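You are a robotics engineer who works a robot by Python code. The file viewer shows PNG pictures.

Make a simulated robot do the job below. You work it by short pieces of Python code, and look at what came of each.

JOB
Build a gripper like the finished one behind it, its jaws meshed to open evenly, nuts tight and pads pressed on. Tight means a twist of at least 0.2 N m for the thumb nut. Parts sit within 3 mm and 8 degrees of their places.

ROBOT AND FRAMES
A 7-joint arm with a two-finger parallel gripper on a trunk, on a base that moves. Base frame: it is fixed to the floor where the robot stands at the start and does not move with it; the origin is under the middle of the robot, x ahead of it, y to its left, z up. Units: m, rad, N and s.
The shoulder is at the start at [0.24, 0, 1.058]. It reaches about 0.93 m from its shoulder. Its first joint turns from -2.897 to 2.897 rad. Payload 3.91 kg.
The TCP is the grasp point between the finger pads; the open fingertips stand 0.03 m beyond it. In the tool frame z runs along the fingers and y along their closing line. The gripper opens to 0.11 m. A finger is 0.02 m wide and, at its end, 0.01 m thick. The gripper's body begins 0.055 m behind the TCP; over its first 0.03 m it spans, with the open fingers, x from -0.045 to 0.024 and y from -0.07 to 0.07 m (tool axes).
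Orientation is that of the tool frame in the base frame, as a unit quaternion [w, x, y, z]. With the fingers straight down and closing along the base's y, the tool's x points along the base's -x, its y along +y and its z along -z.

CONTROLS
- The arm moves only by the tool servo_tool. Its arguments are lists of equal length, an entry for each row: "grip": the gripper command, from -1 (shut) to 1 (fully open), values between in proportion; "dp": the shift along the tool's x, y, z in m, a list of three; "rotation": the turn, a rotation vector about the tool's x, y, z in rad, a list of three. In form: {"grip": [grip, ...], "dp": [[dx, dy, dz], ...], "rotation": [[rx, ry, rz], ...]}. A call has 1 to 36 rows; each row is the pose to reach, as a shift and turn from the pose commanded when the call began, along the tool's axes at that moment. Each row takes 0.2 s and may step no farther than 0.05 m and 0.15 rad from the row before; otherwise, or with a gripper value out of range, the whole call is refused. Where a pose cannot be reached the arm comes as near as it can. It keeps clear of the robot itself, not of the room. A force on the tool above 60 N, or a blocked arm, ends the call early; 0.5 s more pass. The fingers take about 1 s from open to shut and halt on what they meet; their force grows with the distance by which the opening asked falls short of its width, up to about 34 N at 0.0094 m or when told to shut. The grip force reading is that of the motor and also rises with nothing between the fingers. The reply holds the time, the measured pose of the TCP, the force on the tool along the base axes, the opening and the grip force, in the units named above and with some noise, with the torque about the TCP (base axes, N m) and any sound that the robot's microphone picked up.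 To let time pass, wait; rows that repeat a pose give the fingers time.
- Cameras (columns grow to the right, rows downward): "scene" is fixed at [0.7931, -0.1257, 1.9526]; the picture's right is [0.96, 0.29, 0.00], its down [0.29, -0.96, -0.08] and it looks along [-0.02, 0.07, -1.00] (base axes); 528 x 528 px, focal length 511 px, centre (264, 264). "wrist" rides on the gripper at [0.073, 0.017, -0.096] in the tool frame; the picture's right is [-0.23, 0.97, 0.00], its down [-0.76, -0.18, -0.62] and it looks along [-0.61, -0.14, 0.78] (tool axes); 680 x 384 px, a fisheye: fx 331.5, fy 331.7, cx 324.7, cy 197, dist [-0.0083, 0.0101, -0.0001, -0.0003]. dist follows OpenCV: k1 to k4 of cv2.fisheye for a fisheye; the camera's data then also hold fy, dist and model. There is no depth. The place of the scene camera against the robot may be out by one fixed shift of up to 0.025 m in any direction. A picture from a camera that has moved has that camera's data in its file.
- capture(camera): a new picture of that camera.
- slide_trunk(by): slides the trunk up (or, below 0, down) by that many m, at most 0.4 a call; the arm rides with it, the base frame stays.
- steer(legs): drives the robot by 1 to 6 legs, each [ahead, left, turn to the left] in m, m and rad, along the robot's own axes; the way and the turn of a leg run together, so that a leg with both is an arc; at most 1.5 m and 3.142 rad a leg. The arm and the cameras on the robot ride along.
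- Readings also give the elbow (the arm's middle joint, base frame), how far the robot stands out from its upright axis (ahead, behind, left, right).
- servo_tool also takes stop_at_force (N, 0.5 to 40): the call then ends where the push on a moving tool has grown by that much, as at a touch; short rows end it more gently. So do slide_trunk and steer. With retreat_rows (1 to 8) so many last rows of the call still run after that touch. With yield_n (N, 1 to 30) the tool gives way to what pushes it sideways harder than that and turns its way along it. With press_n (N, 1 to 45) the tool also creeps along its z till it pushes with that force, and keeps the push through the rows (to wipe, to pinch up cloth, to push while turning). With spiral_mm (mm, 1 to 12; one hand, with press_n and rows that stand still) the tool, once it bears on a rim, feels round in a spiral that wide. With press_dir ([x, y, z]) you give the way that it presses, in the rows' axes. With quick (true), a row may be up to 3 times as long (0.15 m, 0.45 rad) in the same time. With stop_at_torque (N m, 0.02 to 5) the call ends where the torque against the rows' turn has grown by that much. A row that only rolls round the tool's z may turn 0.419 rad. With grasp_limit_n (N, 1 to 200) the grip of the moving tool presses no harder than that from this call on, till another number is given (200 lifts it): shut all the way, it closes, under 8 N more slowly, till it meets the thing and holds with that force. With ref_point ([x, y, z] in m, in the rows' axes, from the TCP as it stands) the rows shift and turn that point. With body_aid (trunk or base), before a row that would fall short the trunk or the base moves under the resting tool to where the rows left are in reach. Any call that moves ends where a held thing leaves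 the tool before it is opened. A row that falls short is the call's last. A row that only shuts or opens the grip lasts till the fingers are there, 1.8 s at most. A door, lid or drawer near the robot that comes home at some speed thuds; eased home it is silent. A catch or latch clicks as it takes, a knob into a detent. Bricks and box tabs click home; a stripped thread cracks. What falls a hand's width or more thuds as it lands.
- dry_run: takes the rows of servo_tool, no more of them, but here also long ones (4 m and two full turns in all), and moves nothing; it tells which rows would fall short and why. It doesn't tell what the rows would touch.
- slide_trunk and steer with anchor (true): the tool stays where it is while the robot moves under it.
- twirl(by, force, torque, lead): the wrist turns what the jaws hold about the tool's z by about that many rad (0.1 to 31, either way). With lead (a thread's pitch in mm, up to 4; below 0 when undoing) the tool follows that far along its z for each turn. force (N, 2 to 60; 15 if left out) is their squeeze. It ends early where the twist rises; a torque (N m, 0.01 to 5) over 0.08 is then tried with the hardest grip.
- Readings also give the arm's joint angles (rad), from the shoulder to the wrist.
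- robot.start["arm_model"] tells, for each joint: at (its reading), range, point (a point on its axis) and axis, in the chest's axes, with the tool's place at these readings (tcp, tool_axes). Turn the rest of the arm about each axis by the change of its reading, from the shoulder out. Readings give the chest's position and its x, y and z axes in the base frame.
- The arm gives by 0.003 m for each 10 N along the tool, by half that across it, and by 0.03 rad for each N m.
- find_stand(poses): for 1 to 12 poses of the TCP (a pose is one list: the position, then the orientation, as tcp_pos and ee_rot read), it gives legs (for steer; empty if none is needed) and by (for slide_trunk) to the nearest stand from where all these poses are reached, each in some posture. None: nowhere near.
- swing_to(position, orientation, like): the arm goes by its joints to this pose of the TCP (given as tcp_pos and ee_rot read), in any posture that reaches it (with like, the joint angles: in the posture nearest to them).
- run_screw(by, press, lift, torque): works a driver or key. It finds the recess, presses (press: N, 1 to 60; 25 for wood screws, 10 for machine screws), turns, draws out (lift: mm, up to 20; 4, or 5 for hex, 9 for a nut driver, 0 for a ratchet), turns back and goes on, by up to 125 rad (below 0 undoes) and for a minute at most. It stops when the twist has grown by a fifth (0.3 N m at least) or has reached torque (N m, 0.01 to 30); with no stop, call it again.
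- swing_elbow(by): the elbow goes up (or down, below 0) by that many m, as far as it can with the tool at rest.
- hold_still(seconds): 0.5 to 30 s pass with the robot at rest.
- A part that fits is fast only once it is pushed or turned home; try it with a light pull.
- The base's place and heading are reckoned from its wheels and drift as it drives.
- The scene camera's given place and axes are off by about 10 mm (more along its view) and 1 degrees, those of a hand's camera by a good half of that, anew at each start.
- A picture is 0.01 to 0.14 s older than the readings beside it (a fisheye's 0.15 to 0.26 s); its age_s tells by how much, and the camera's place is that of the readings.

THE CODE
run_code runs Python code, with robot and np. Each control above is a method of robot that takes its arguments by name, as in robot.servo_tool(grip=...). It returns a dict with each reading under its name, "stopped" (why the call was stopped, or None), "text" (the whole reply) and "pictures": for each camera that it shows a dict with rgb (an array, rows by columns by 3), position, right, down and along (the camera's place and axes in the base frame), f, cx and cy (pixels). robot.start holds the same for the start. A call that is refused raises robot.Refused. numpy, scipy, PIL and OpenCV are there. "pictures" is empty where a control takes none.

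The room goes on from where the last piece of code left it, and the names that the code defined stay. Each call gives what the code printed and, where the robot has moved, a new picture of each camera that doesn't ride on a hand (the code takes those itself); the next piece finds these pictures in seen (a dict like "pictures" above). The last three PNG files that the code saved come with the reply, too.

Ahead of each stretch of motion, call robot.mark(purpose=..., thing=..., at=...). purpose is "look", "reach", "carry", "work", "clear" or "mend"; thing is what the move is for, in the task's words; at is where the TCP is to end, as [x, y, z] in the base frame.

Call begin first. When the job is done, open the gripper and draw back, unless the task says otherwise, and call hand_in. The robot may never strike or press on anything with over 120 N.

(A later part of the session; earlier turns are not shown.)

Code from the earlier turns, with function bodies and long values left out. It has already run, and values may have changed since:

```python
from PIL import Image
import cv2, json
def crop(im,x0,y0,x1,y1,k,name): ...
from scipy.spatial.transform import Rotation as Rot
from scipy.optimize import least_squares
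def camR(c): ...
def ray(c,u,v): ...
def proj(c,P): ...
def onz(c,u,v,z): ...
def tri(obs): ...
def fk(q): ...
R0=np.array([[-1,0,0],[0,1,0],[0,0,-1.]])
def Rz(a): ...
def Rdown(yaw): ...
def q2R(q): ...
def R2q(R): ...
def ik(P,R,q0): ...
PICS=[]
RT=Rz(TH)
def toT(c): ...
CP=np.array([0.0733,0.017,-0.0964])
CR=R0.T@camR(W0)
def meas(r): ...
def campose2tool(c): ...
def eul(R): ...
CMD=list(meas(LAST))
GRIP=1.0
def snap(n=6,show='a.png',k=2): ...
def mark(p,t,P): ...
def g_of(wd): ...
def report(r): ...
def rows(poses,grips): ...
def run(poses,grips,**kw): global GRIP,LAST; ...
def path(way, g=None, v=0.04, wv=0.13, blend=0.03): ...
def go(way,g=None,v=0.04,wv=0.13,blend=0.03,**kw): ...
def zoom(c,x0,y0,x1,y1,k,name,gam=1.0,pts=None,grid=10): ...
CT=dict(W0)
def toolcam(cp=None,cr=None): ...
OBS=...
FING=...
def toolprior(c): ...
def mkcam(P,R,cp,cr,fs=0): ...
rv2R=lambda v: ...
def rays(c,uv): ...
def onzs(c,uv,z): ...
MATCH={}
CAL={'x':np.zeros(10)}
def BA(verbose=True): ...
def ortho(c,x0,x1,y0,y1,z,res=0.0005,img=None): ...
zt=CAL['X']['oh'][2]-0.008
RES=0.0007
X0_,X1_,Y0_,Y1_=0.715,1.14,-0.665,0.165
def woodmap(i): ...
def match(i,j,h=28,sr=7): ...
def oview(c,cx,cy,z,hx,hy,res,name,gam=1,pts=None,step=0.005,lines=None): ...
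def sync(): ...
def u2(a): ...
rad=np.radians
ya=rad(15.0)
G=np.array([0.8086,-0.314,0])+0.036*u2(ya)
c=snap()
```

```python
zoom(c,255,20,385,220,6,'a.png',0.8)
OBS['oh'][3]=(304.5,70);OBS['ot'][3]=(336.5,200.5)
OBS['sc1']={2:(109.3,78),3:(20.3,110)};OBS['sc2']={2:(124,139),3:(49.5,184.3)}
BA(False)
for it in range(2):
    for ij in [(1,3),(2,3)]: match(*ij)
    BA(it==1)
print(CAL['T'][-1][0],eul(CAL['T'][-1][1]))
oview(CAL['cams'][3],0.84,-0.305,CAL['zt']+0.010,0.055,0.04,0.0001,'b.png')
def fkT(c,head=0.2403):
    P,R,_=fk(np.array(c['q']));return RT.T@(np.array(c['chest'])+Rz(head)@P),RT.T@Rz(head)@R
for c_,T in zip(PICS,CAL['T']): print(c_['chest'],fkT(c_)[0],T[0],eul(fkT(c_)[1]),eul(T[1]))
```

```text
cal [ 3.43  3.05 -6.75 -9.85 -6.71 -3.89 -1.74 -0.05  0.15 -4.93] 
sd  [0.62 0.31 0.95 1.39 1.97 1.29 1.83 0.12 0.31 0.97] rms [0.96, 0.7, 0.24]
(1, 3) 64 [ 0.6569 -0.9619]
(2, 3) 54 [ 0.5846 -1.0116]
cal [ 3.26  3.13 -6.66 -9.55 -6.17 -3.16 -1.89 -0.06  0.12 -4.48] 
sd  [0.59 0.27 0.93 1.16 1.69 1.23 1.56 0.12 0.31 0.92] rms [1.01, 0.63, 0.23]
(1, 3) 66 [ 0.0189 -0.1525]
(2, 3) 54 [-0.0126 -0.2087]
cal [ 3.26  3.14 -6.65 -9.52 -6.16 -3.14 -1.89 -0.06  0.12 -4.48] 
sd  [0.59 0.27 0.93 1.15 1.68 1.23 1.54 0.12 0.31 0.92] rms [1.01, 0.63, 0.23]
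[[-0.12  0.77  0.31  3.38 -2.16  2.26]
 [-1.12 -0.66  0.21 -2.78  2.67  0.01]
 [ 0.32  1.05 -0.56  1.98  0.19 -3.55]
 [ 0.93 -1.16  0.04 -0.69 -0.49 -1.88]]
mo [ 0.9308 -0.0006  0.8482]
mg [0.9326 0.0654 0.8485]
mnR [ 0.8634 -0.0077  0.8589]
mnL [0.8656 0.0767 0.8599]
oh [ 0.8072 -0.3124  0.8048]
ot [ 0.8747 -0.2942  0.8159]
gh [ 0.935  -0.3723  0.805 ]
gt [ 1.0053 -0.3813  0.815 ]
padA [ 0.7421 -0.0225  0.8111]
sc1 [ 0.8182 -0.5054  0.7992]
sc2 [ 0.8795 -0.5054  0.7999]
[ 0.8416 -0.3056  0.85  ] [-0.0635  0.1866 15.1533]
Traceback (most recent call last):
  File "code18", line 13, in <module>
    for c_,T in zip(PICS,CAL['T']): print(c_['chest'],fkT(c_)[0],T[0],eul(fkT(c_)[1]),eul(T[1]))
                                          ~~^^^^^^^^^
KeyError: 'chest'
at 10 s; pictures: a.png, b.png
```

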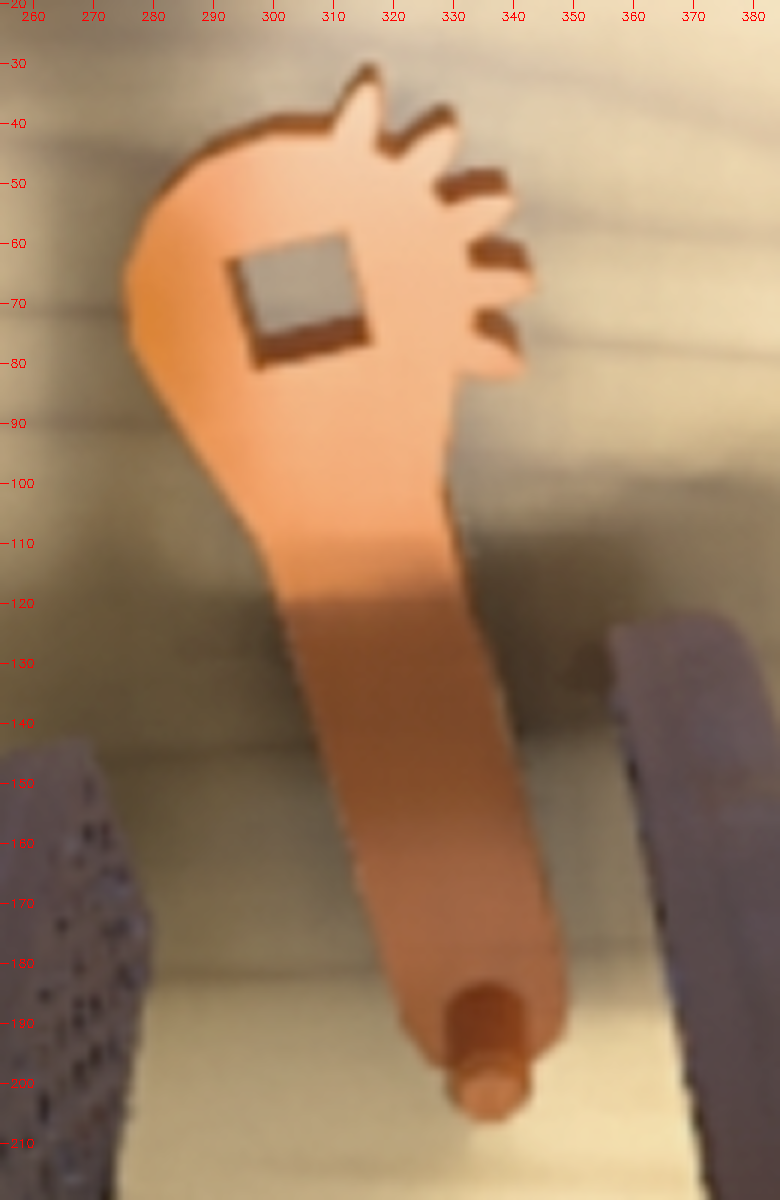

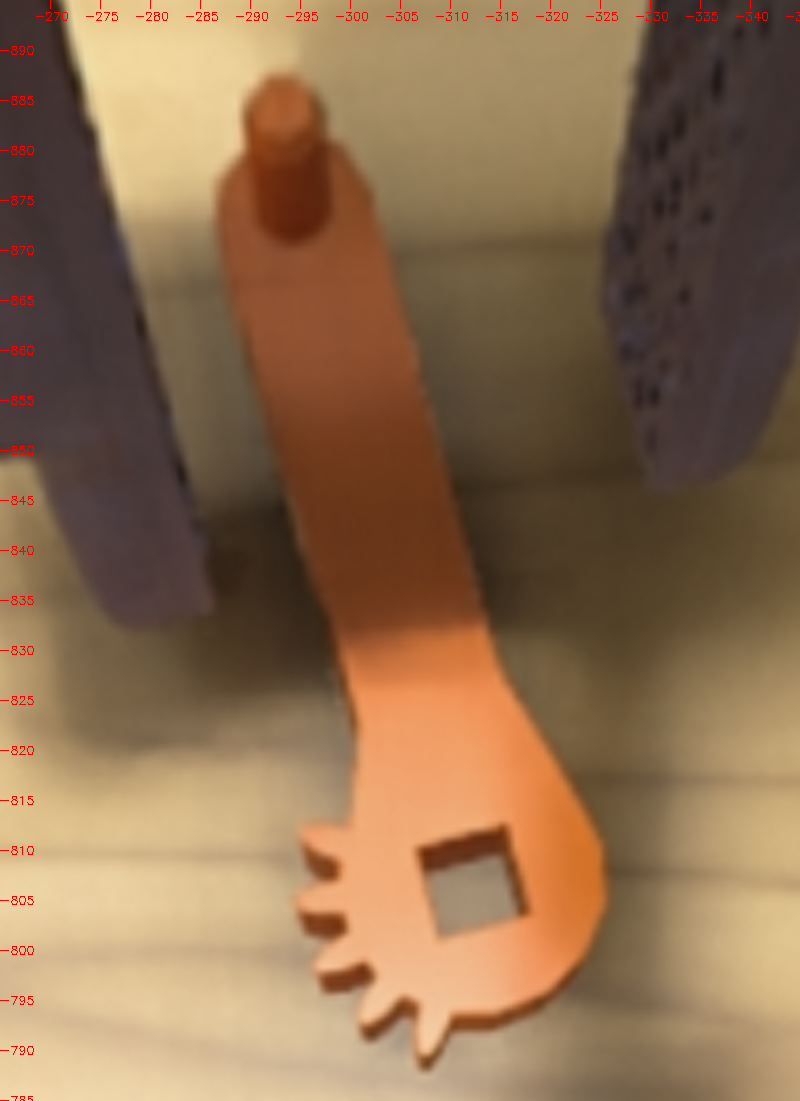

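```python
sync()
G=np.array([0.807,-0.3123,0])+0.036*u2(ya)
def line(P,R=None,n=4,g=None,**kw):
    R=CMD[1] if R is None else R;P=np.array(P,float);rv=Rot.from_matrix(R@CMD[1].T).as_rotvec()
    return run([(CMD[0]+(P-CMD[0])*t,rv2R(rv*t)@CMD[1]) for t in np.arange(1,n+1)/n],[GRIP if g is None else g]*n,**kw)
line(G+[0,0,0.827],Rdown(ya),n=3,g=g_of(0.03),stop_at_force=4)
c=snap()
```

```text
t 11.3 P [ 0.8412 -0.3024  0.8297] rot [ 0.03  0.23 15.35] cmd [ 0.8412 -0.3024  0.8297] [ 0.03  0.23 15.35] F [0.6 0.4 1.4] M [-0.012 -0.049  0.01 ] w 0.0299 gf 0.1 q [0.845, 1.55, -1.627, 2.19, -1.618, 1.539, -2.056] stopped stopped in row 3: the force on the tool changed by as much as was asked; the commanded pose now lies on the row's line, as far along as the tool got
   joints allow a turn about the tool's z of : [5.061, -0.873]
   stopped in row 3 : the force on the tool changed by as much as was asked; the commanded pose now lies on the row's line, as far along as the tool got
pic 4 tool by cam [ 0.8414 -0.3009  0.8286] [ 0.0355  0.0857 15.2317] age 0.234
at 11 s; pictures: scene, a.png
```

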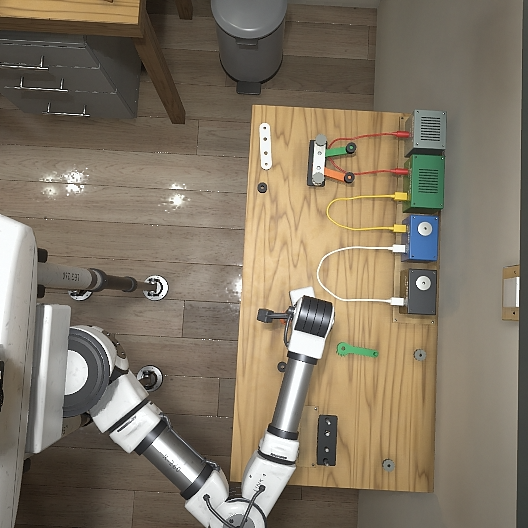

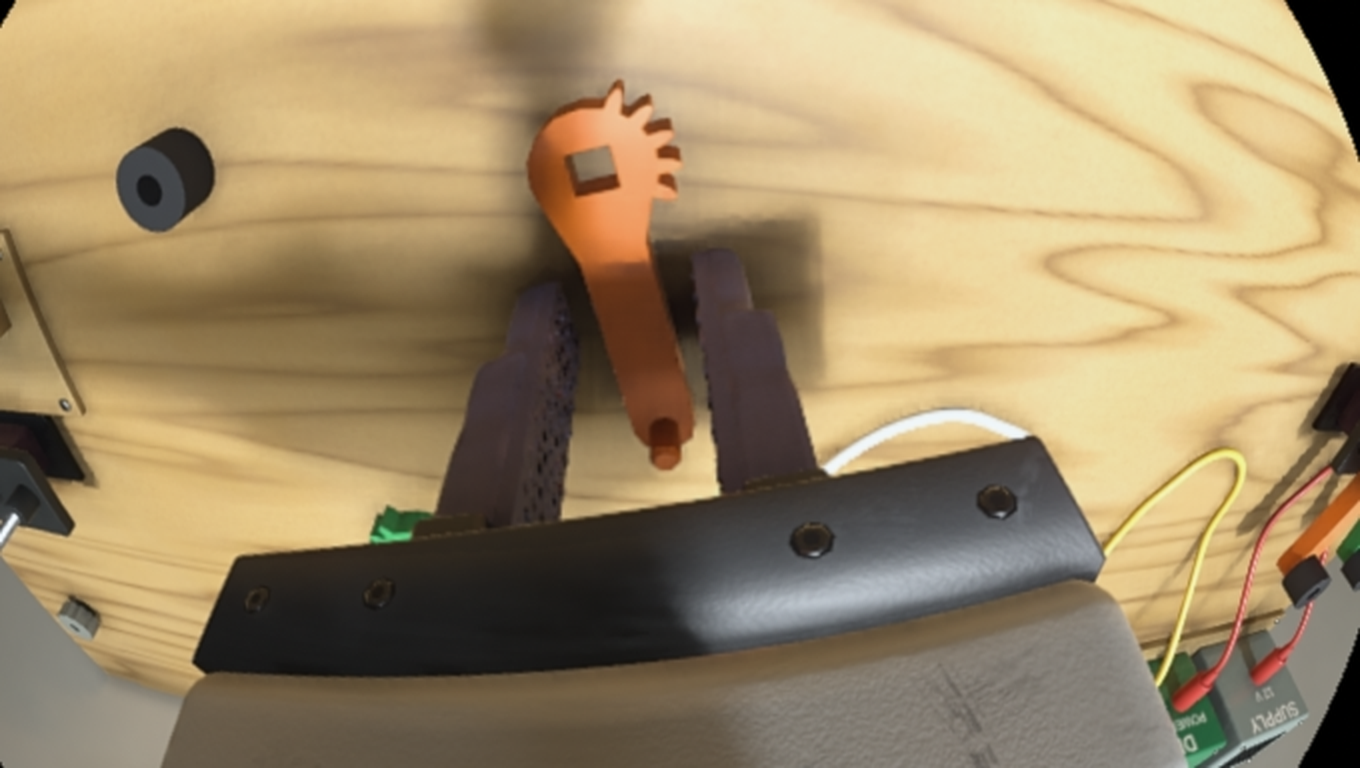

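```python
import inspect
OBS['oh'][4]=(296,85);OBS['ot'][4]=(332.3,227.5);OBS['sc2'][4]=(32.5,202)
PSIG=np.array([.7,.7,.7,2.2,2.2,2.2])
def BA(verbose=True):
    names=list(OBS);n=len(PICS);pri=[toolprior(c) for c in PICS]
    cams0=[mkcam(*pri[i],CAL['cp'],CAL['cr'],CAL['fs']) for i in range(n)]
    X0=[tri([(cams0[i],*uv) for i,uv in OBS[k].items()])[0] for k in names]
    def unpack(x):
        cp=CP+x[:3]*1e-3;cr=rv2R(x[3:6]*1e-3)@CR;fs=x[6]*1e-3
        T=[(pri[i][0]+x[10+6*i:13+6*i]*1e-3,rv2R(x[13+6*i:16+6*i]*1e-3)@pri[i][1]) for i in range(n)]
        return cp,cr,fs,T,[mkcam(*T[i],cp,cr,fs) for i in range(n)],np.array(X0)+x[10+6*n:].reshape(-1,3)*1e-3
    per={i:[(j,OBS[k][i]) for j,k in enumerate(names) if i in OBS[k]] for i in range(n)}
    per={i:(np.array([a for a,b in v]),np.array([b for a,b in v])) for i,v in per.items() if v}
    def f(x,parts=False):
        cp,cr,fs,T,cams,X=unpack(x);zt=0.8+x[9]*1e-3
        r=[x[:3]/5,x[3:6]/8,[x[6]/2,x[7]/1,x[8]/0.5]]
        r.append((x[10:10+6*n].reshape(-1,6)/PSIG).ravel())
        tc=mkcam(np.zeros(3),np.eye(3),cp,cr,fs)
        F=np.array(FING);rf=(proj(tc,np.c_[F[:,1]*(0.0095+x[7]*1e-3),F[:,2]*(F[:,0]/2+x[8]*1e-3),0.03+0*F[:,0]])-F[:,3:]).ravel()/0.4;r.append(rf)
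        ro=np.concatenate([((proj(cams[i],X[js])-uv)/0.4).ravel() for i,(js,uv) in per.items()]);r.append(ro)
        rm=[np.zeros(1)]
        for (i,j),(ui,uj,Wm) in MATCH.items():
            d=(onzs(cams[i],ui,zt)-onzs(cams[j],uj,zt))[:,:2];e=np.einsum('nij,nj->ni',Wm,d).ravel()*2
            rm.append(np.sign(e)*np.sqrt(2*np.log1p(e*e/2)))
        rm=np.concatenate(rm);r.append(rm)
        return (rf,ro,rm) if parts else np.concatenate(r)
    x0=np.zeros(10+6*n+3*len(names));m=10+6*min(n,len(CAL['T']));x0[:m]=CAL['x'][:m]
    sol=least_squares(f,x0,max_nfev=10,ftol=1e-5);x=sol.x
    cp,cr,fs,T,cams,X=unpack(x)
    sd=np.sqrt(np.diag(np.linalg.pinv(sol.jac.T@sol.jac)))
    CAL.update(x=x,cp=cp,cr=cr,fs=fs,T=T,cams=[dict(cams[i],rgb=PICS[i]['rgb']) for i in range(n)],X=dict(zip(names,X)),zt=0.8+x[9]*1e-3)
    if verbose:
        print('cal',x[:10].round(2),'\nsd ',sd[:10].round(2),'rms',[round(float(np.sqrt(np.mean(a**2))),2) for a in f(x,True)])
        print(x[10:10+6*n].reshape(-1,6).round(2)[-3:])
        print('tool',T[-1][0],eul(T[-1][1]))
def tcam(i): return dict(mkcam(np.zeros(3),R0,CAL['cp'],CAL['cr'],CAL['fs']),rgb=PICS[i]['rgb'])
BA(False)
for it in range(2):
    for ij in [(2,4),(3,4)]: match(*ij)
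    BA(it==1)
print(CAL['X']['oh'],CAL['X']['ot'])
sync()
print('hole in tool',CMD[1].T@(CAL['X']['oh']-CMD[0]),CMD[1].T@(CAL['X']['ot']-CMD[0]))
mid=(CAL['X']['oh']+CAL['X']['ot'])/2;dy=(CMD[1].T@(mid-CMD[0]))[1]
line(CMD[0]+[0,0,0.0012]+CMD[1][:,1]*np.clip(dy,-0.002,0.002),n=1,g=-1)
c=snap()
```

```text
(2, 4) 41 [-0.3248 -0.5749]
(3, 4) 69 [-0.2343 -0.7321]
(2, 4) 42 [-0.0122 -0.0374]
(3, 4) 72 [-0.0168  0.0151]
cal [ 3.71  3.08 -6.9  -8.74 -7.43 -6.11 -1.26 -0.03  0.21 -3.49] 
sd  [0.52 0.27 0.81 1.16 1.57 1.38 1.01 0.1  0.27 0.91] rms [0.93, 0.62, 0.35]
[[ 0.77  2.01 -1.07  2.04 -0.14 -3.55]
 [ 1.38 -0.8   0.04  0.57 -1.06 -1.34]
 [ 0.44 -1.04  0.01  0.    0.6  -0.63]]
tool [ 0.8418 -0.3027  0.8292] [ 0.0359  0.191  15.2555]
[ 0.8072 -0.3119  0.8059] [ 0.8745 -0.2937  0.8166]
hole in tool [0.0357 0.0002 0.0234] [-0.034   0.0001  0.0125]
t 12.1 P [ 0.8414 -0.3036  0.8305] rot [ 0.03  0.23 15.35] cmd [ 0.8417 -0.3026  0.8304] [ 0.04  0.19 15.26] F [-0.4 -0.3 -0.4] M [0.005 0.019 0.01 ] w 0.0144 gf 33.6 q [0.845, 1.552, -1.623, 2.189, -1.614, 1.541, -2.058] stopped None
   joints allow a turn about the tool's z of : [5.061, -0.873]
pic 5 tool by cam [ 0.8419 -0.3003  0.8317] [ 0.1194  0.2134 15.1872] age 0.235
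at 12 s; pictures: scene, a.png
```

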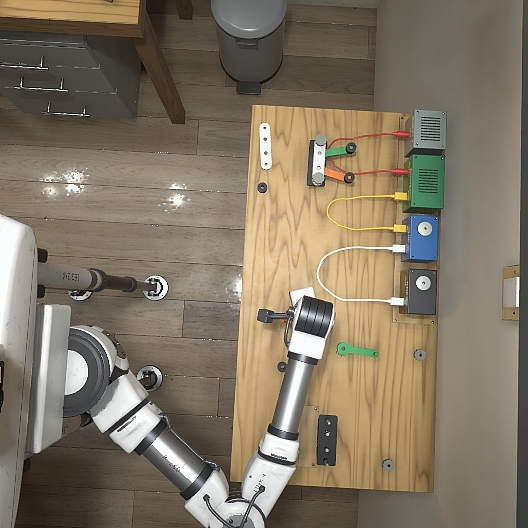

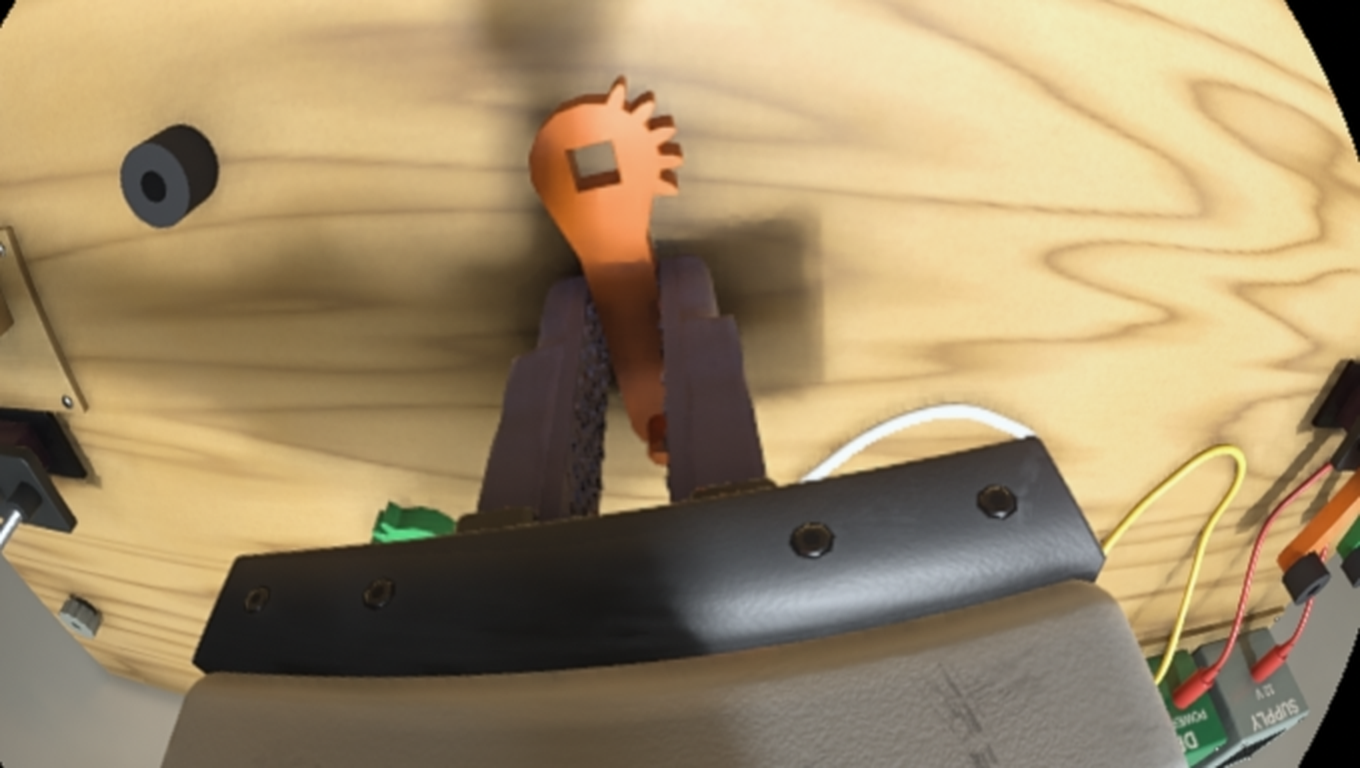

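```python
c2=CAL['cams'][2]
for k,uv,z in [('p1',(76.5,182.8),0.843),('p2',(54,182.5),0.843),('s1',(89.5,193.5),0.858),('s2',(30.3,190),0.858)]:
    print(k,onzs(c2,uv,z))
print(tri([(c2,89.5,193.5),(CAL['cams'][3],11.5,254.5)]))
def yawof(R): return np.arctan2(-R[1,0],-R[0,0])
def rows(poses,grips):
    P0,Rc=CMD;rv=[];prev=np.zeros(3)
    for P,R in poses:
        v=Rot.from_matrix(Rc.T@R).as_rotvec();a=np.linalg.norm(v)
        if a>1e-6:
            v=min([v,v*(a-2*np.pi)/a],key=lambda w:np.linalg.norm(w-prev))
        rv.append(v.tolist());prev=v
    return dict(grip=[float(g) for g in grips],dp=[(Rc.T@(P-P0)).tolist() for P,R in poses],rotation=rv)
def ypath(way,g=None,v=0.04,wv=0.14,blend=0.03,Rtilt=None):
    # way: list of (P, turn so far in rad); rounded corners, eased ends, tilt is taken out on the way
    y0=yawof(CMD[1]);t0=Rot.from_matrix(Rdown(y0).T@CMD[1]).as_rotvec()
    K=[np.r_[CMD[0],0]]+[np.r_[x[0],x[1]] for x in way];X=[]
    for a,b in zip(K[:-1],K[1:]):
        n=max(2,int(np.ceil(20*max(np.linalg.norm(b[:3]-a[:3])/v,abs(b[3]-a[3])/wv))))
        X+=[a+(b-a)*t for t in np.arange(n)/n]
    X=np.array(X+[K[-1]]);m=max(2,int(20*blend/v))
    X=np.r_[np.repeat(X[:1],m-1,0),X,np.repeat(X[-1:],m-1,0)]
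    X=np.stack([np.convolve(X[:,j],np.ones(m)/m,'valid') for j in range(4)],1)
    n=int(np.ceil((len(X)-1)/20));ts=np.linspace(0,len(X)-1,n+1)[1:]
    Y=np.stack([np.interp(ts,np.arange(len(X)),X[:,j]) for j in range(4)],1)
    poses=[(y[:3],Rdown(y0+y[3])@rv2R(t0*(1-(i+1)/n))) for i,y in enumerate(Y)]
    return poses,[GRIP if g is None else g]*n
P1=onzs(c2,(76.5,182.8),0.843)[0]
yo=rad(166);turn=yo-2*np.pi-yawof(CMD[1])
H=P1+(0.036+0.018)*u2(yo);H[2]=0.915
pl=ypath([(CMD[0]+[0,0,0.04],0),(np.r_[CMD[0][:2]*0.75+H[:2]*0.25,0.925],turn*0.25),(H,turn)])
print(len(pl[0]),H)
print(robot.dry_run(**rows(*pl))['text'])
```

```text
p1 [[ 0.8999 -0.5444  0.843 ]]
p2 [[ 0.9    -0.5763  0.843 ]]
s1 [[ 0.8997 -0.5178  0.858 ]]
s2 [[ 0.8981 -0.5995  0.858 ]]
(array([ 0.9036, -0.5227,  0.8533]), [0.03, 0.03])
28 [ 0.8475 -0.5313  0.915 ]
every row is in reach
at 12 s; pictures: scene
```

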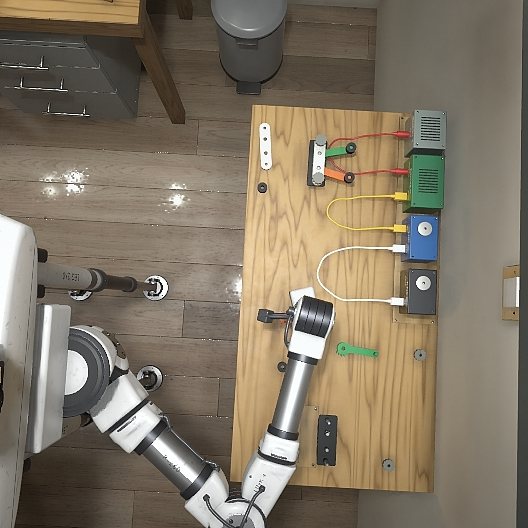

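```python
mark('carry','orange jaw',H)
run(*pl)
c=snap()
zoom(c,200,0,400,130,6,'b.png',0.6)
```

```text
t 18.2 P [ 0.8474 -0.5304  0.9163] rot [ -0.13   0.35 166.27] cmd [ 0.8475 -0.5313  0.915 ] [  0.   0. 166.] F [ 0.1 -0.2  0.4] M [0.005 0.019 0.03 ] w 0.0144 gf 34.2 q [1.415, 1.852, -1.55, 2.128, -1.323, 1.443, 0.946] stopped None
   joints allow a turn about the tool's z of : [1.396, -4.014]
pic 6 tool by cam [ 0.8465 -0.5294  0.9163] [ -0.1151   0.3292 166.0879] age 0.233
at 18 s; pictures: scene, a.png, b.png
```

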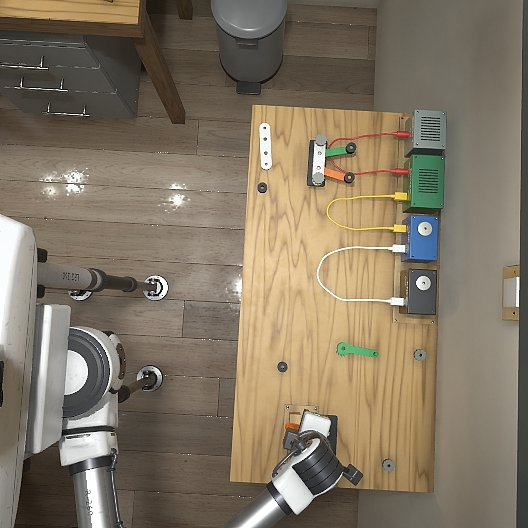

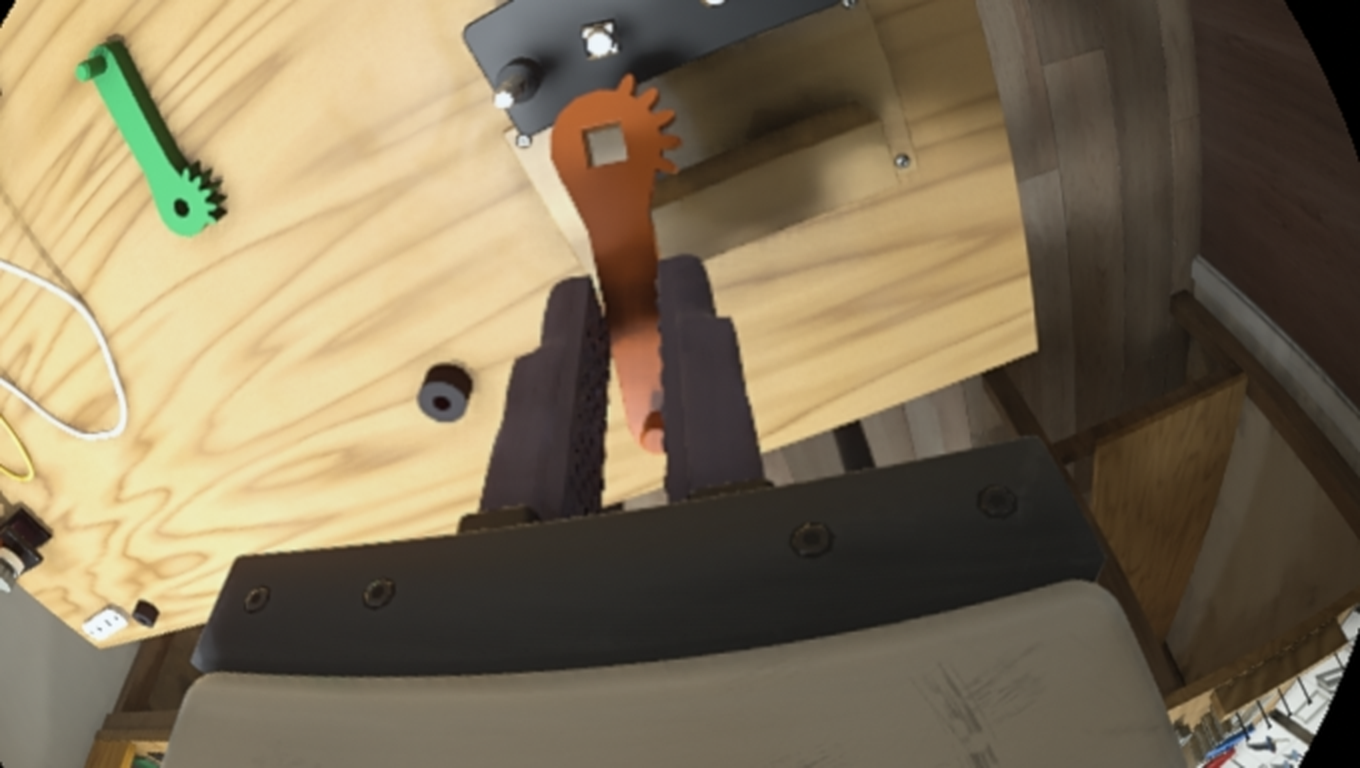

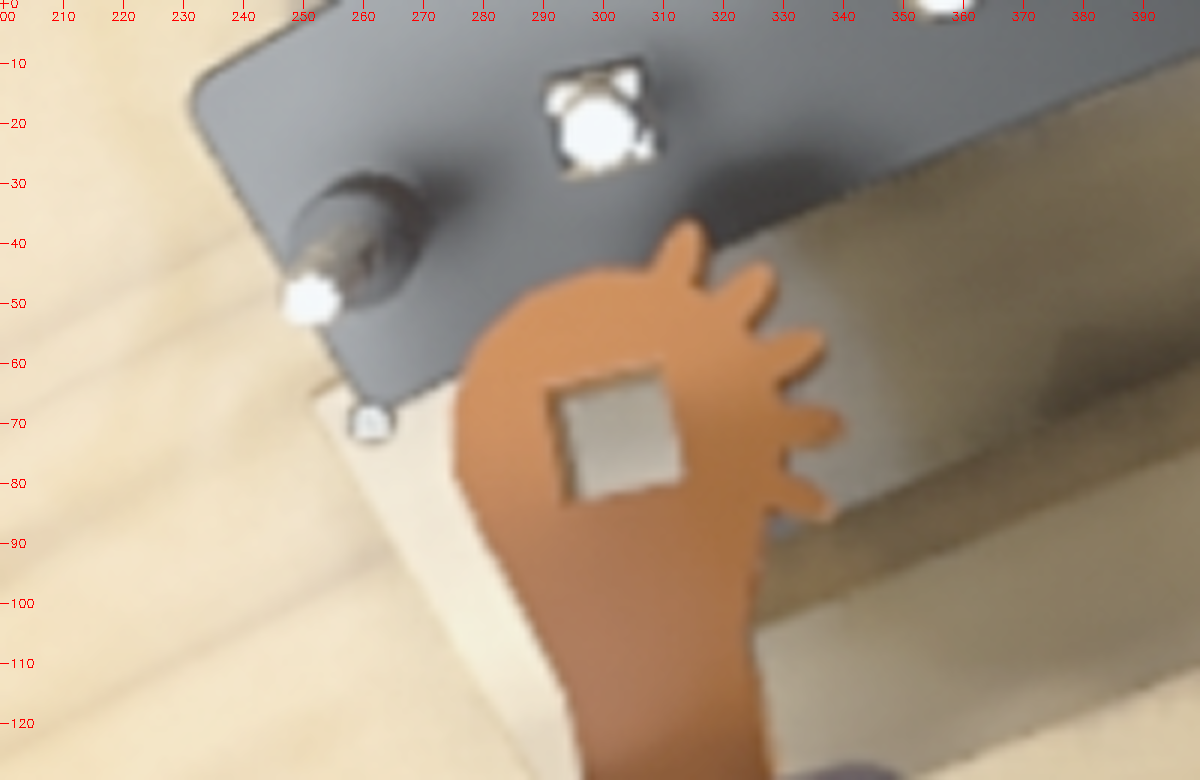

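```python
zoom(PICS[5],250,25,390,245,6,'a.png',0.6)
zoom(PICS[6],250,25,390,245,6,'b.png',0.6)
zoom(seen['scene'],270,395,370,485,9,'c.png',0.8)
```

```text
at 18 s; pictures: a.png, b.png, c.png
```

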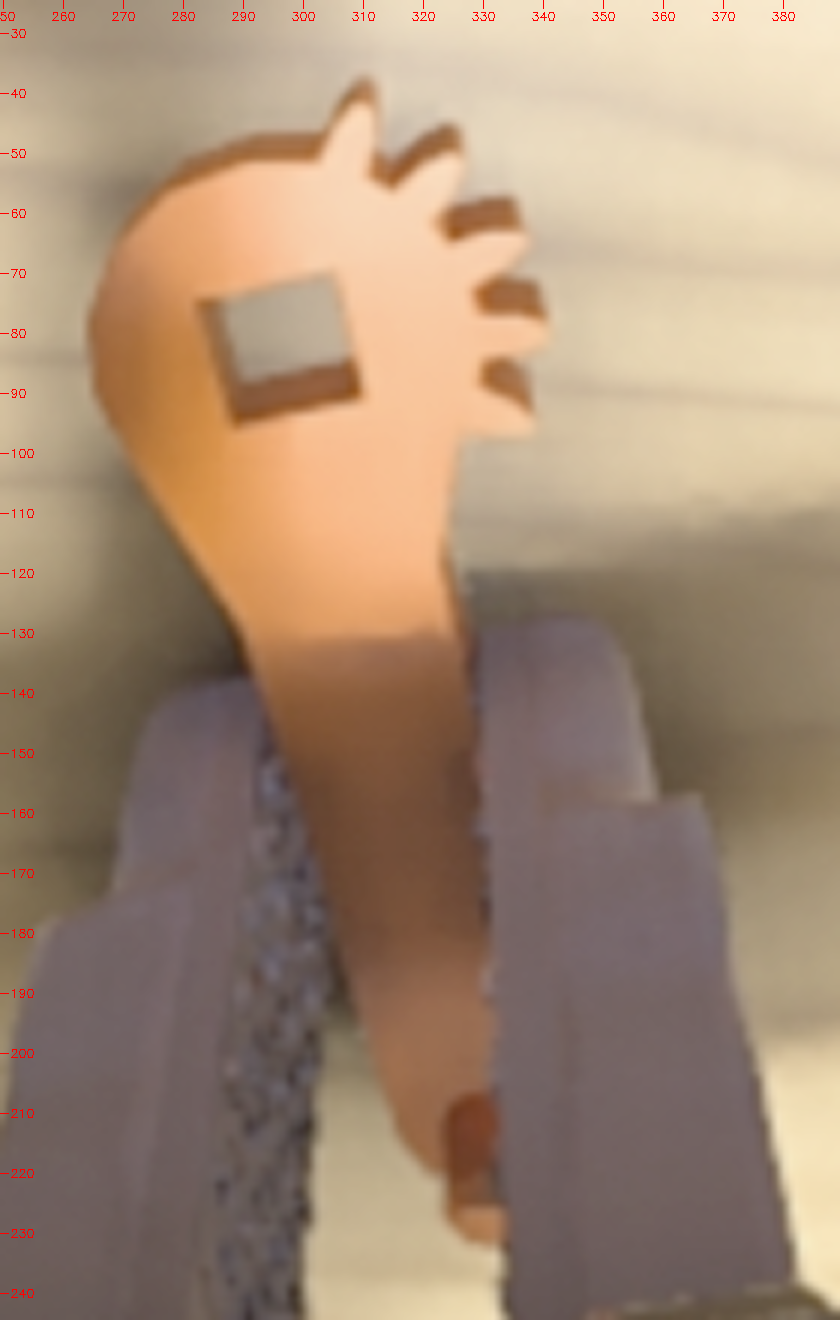

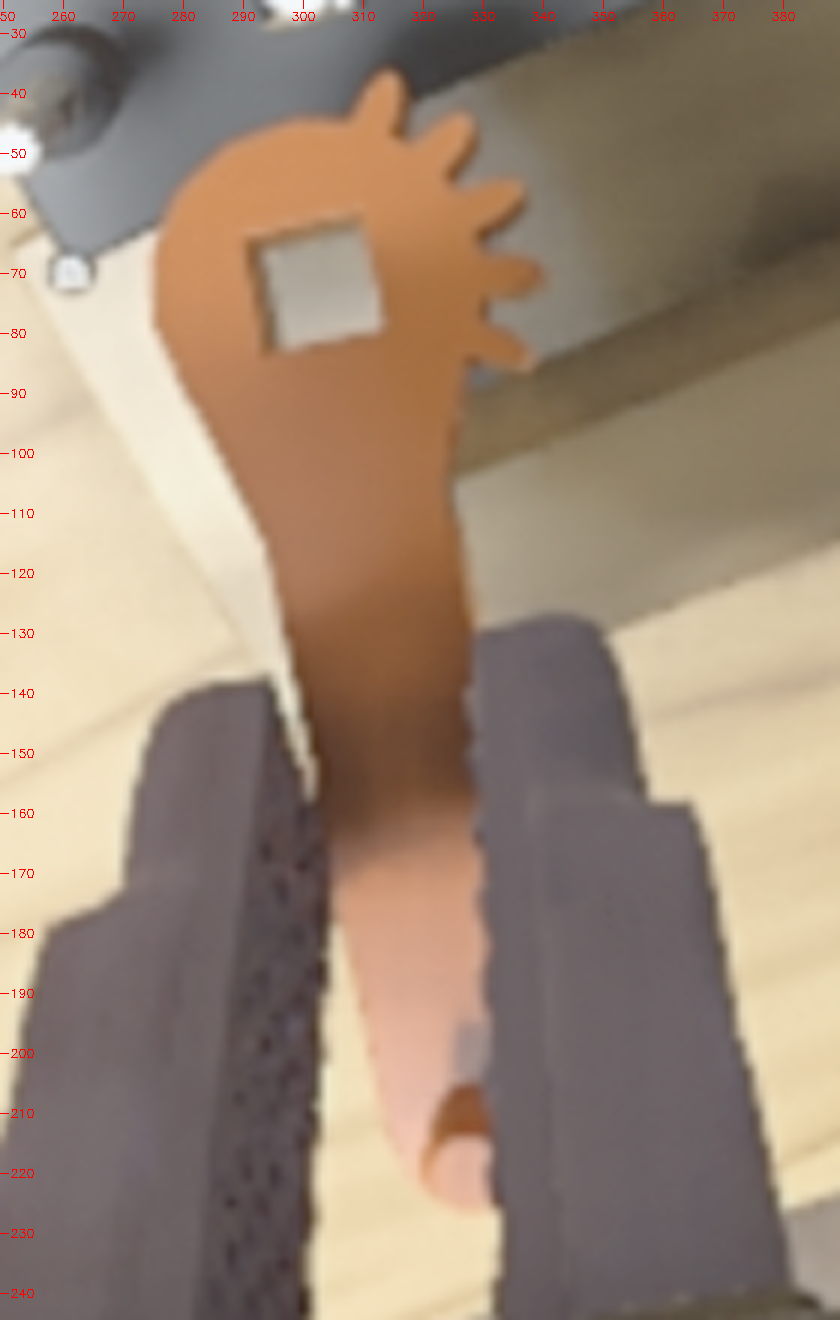

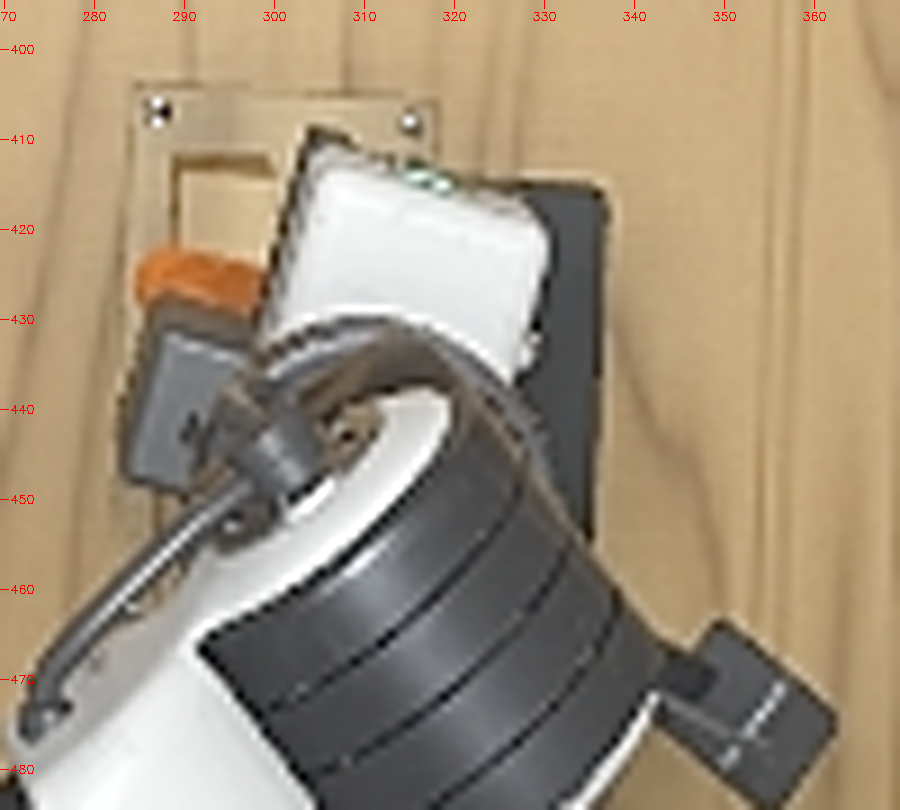

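```python
OBS['p1']={2:(76.5,182.8),6:(299.3,21.5)}
OBS['s1']={2:(89.5,193.5),3:(11.5,254.5),6:(251.3,49.5)}
OBS['sc2'][6]=(261.3,70);OBS['sc3']={2:(23.6,90.8),6:(451,80.3)}
OBS['gh'][6]=(90.2,103.7)
BA(False)
for it in range(2):
    for ij in [(1,6),(2,6),(3,6),(4,5)]: match(*ij)
    BA(it==1)
for k in CAL['X']: print(k,CAL['X'][k])
def toolcam2(): return mkcam(np.zeros(3),np.eye(3),CAL['cp'],CAL['cr'],CAL['fs'])
tc=toolcam2()
T5=CAL['T'][5];ztop=(T5[1].T@(CAL['X']['oh']-T5[0]))[2];print('ztop',ztop)
u5=np.array([(282.3,74.5),(305,69.5),(310.2,90.6),(287.8,95.8),(310.5,41),(326,50),(337,64),(340.8,80),(338.5,95.3)])
u6=np.array([(290.4,64.2),(309.6,60.3),(313.7,79.3),(293.8,83.8),(314.8,35.7),(327.5,43.6),(336.8,56),(340.2,70.5),(338.2,84.6)])
M=onzs(tc,u5,ztop);h0=M[:4].mean(0);M-=h0;print(h0,M*1e3)
M=np.r_[M,[[-0.07,0,-0.0108]]];u6=np.r_[u6,[[328,220]]]
f=lambda x:(proj(tc,M@rv2R(x[3:]).T+x[:3])-u6).ravel()
so=least_squares(f,np.r_[h0,0,0,0]);print(so.x[:3],np.degrees(so.x[3:]),so.fun)
```

```text
(1, 6) 69 [-1.7649 -0.6919]
(2, 6) 69 [-2.1674 -0.664 ]
(3, 6) 64 [-2.0559 -0.7077]
(4, 5) 94 [ 0.1396 -1.4168]
(1, 6) 76 [ 0.0151 -0.0264]
(2, 6) 76 [ 0.0246 -0.0034]
(3, 6) 68 [-0.0044 -0.0197]
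(4, 5) 97 [-0.0103 -0.311 ]
cal [ 4.3   3.24 -7.99 -8.9  -7.07 -5.74 -0.29  0.04  0.51 -1.93] 
sd  [0.38 0.21 0.61 0.9  1.01 1.27 0.66 0.09 0.21 0.62] rms [0.95, 0.61, 0.42]
[[-0.01 -0.71  0.37  0.2  -0.36 -1.8 ]
 [ 0.39 -0.61 -0.35 -0.43  4.06 -1.59]
 [ 0.68 -0.05 -0.84  0.16  1.8   7.4 ]]
tool [ 0.8476 -0.5299  0.9155] [  0.0285   0.3461 166.6032]
mo [ 0.9289 -0.0014  0.8503]
mg [0.9309 0.0645 0.8504]
mnR [ 0.8618 -0.0084  0.8609]
mnL [0.8642 0.0758 0.8613]
oh [ 0.8061 -0.3115  0.8074]
ot [ 0.8733 -0.2934  0.8181]
gh [ 0.9331 -0.3705  0.808 ]
gt [ 1.0029 -0.3793  0.8178]
padA [ 0.7415 -0.0225  0.8124]
sc1 [ 0.8174 -0.5025  0.8021]
sc2 [ 0.8784 -0.5029  0.8023]
p1 [ 0.8999 -0.546   0.8422]
s1 [ 0.9003 -0.52    0.856 ]
sc3 [ 0.8155 -0.6201  0.8022]
ztop 0.02361399204287822
[0.0369 0.0006 0.0236] [[ 4.7995 -4.5173  0.    ]
 [ 4.6216  4.7763  0.    ]
 [-4.6964  4.6057  0.    ]
 [-4.7247 -4.8647  0.    ]
 [15.5382  9.6555  0.    ]
 [10.6206 14.6017  0.    ]
 [ 4.0368 17.54    0.    ]
 [-2.935  17.6314  0.    ]
 [-9.3052 15.374   0.    ]]
[0.0344 0.001  0.0457] [ -5.0109 -20.2866  -0.2124] [ 0.0074  0.1805  0.0085 -0.0101 -0.3975  0.2969  0.0525  0.1412  0.3106  0.0011  0.2338 -0.1692  0.0811 -0.2347 -0.1133 -0.1826 -0.2125  0.0401
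  0.0417 -0.0638]
at 18 s; pictures: none, as the robot has not moved
```

```python
c6=CAL['cams'][6]
sq=onzs(c6,[(290,12.5),(306.5,9),(310.3,26),(293.3,29.7)],0.836);print(sq,sq.mean(0))
for i in range(4):
    d=sq[(i+1)%4]-sq[i];print(np.degrees(np.arctan2(d[1],d[0]))%90,np.linalg.norm(d))
MO=M.copy()
M2=np.r_[M[:9],[M[0]+[0,0,0.01],M[3]+[0,0,0.01]]];uu=np.r_[u6[:9],[(293.3,64.8),(296.5,83)]]
f=lambda x:np.r_[(proj(tc,M2@rv2R(x[3:]).T+x[:3])-uu).ravel(),x[3]*20,(proj(tc,M[9]@rv2R(x[3:]).T+x[:3])[0,1]-220)]
so=least_squares(f,np.r_[h0,0,0,0]);print(so.x[:3],np.degrees(so.x[3:]),so.fun.round(1))
hp=so.x[:3];hR=rv2R(so.x[3:])
oview(c6,0.89,-0.545,0.836,0.025,0.04,0.00007,'a.png',0.6)
w_=robot.capture(camera='wrist')['pictures']['wrist']
zoom(w_,250,25,390,245,5,'b.png',0.6,pts=u6)
```

```text
[[ 0.9061 -0.5433  0.836 ]
 [ 0.9038 -0.5519  0.836 ]
 [ 0.8942 -0.5494  0.836 ]
 [ 0.8966 -0.5403  0.836 ]] [ 0.9002 -0.5462  0.836 ]
74.76671905168797 0.00898928830511561
74.93912266699203 0.009855871432936607
75.37231583726614 0.009426638374103414
72.42469158339202 0.009963784161025243
[0.0348 0.001  0.0447] [ -0.3542 -18.9067   0.6329] [-0.5 -0.  -0.1 -0.1 -0.4  0.3 -0.4  0.1  0.3 -0.2  0.4 -0.2  0.3 -0.2  0.1 -0.1 -0.   0.   0.   0.2  0.1  0.6 -0.1 -0.4]
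at 18 s; pictures: a.png, b.png
```

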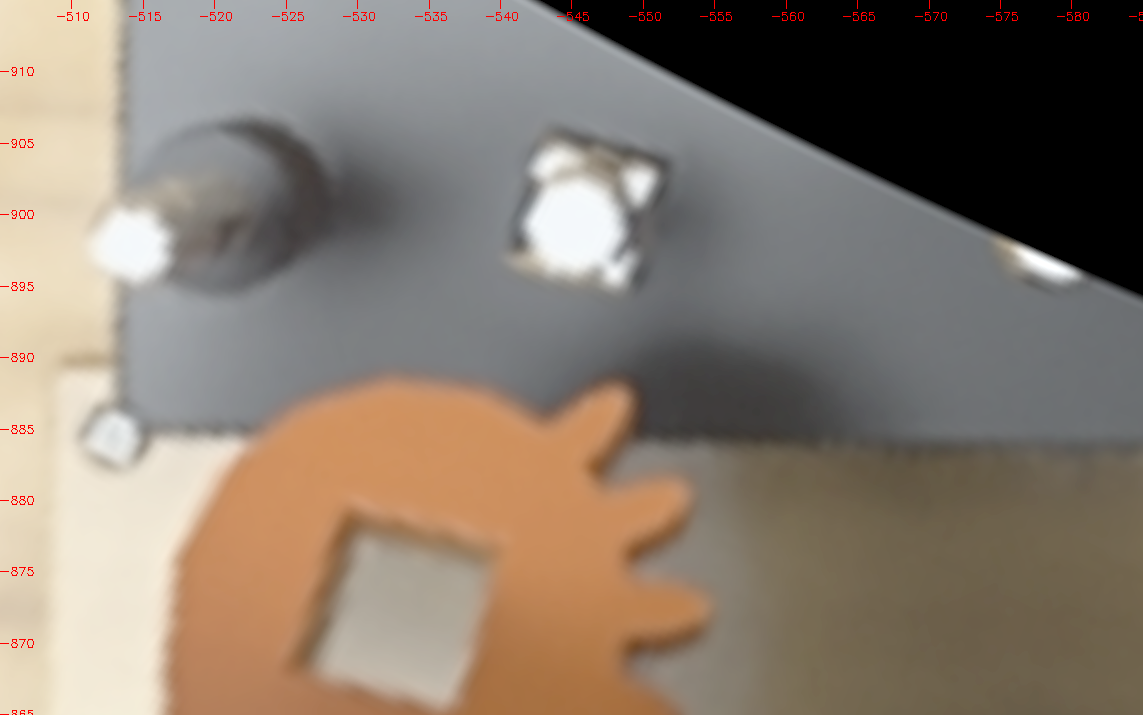

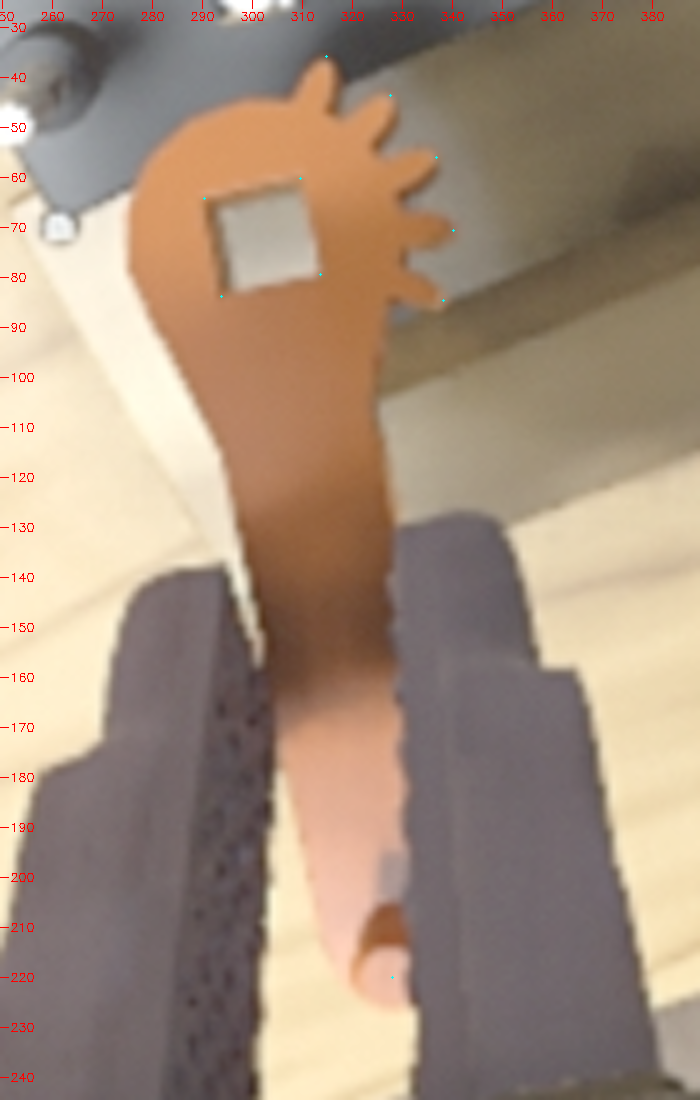

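```python
sync()
yo=rad(165.3);P1=np.array([0.9000,-0.5461,0.8422])
def toolfor(Pobj,Robj,hp,hR):
    R=Robj@hR.T;return np.array(Pobj)-R@hp,R
def objmove(Pobj,Robj,n,ease=False,g=None,**kw):
    Pa=CMD[0]+CMD[1]@hp;Ra=CMD[1]@hR;rv=Rot.from_matrix(Robj@Ra.T).as_rotvec()
    ts=np.arange(1,n+1)/n
    if ease: ts=0.5*ts+0.5*(1-np.cos(np.pi*ts))/2
    return run([toolfor(Pa+(np.array(Pobj)-Pa)*t,rv2R(rv*t)@Ra,hp,hR) for t in ts],[GRIP if g is None else g]*n,**kw)
tgt=P1+[0,0,0.0145]
mark('carry','orange jaw',toolfor(tgt,Rdown(yo),hp,hR)[0])
objmove(tgt,Rdown(yo),4,ease=True,grasp_limit_n=15)
c=snap()
zoom(c,250,25,390,245,6,'b.png',0.6,pts=u6)
```

```text
t 19.5 P [ 0.8533 -0.5337  0.8889] rot [-27.37   2.9  163.12] cmd [ 0.8542 -0.5337  0.8878] [-27.33   3.01 163.84] F [ 0.5 -0.2 -0.4] M [-0.01   0.002 -0.01 ] w 0.0148 gf 15.0 q [1.522, 1.817, -1.602, 2.332, -1.714, 1.218, 1.133] stopped None
   joints allow a turn about the tool's z of : [1.92, -3.316]
pic 7 tool by cam [ 0.8543 -0.5331  0.8881] [-27.3136   2.9235 163.2131] age 0.229
at 19 s; pictures: scene, a.png, b.png
```

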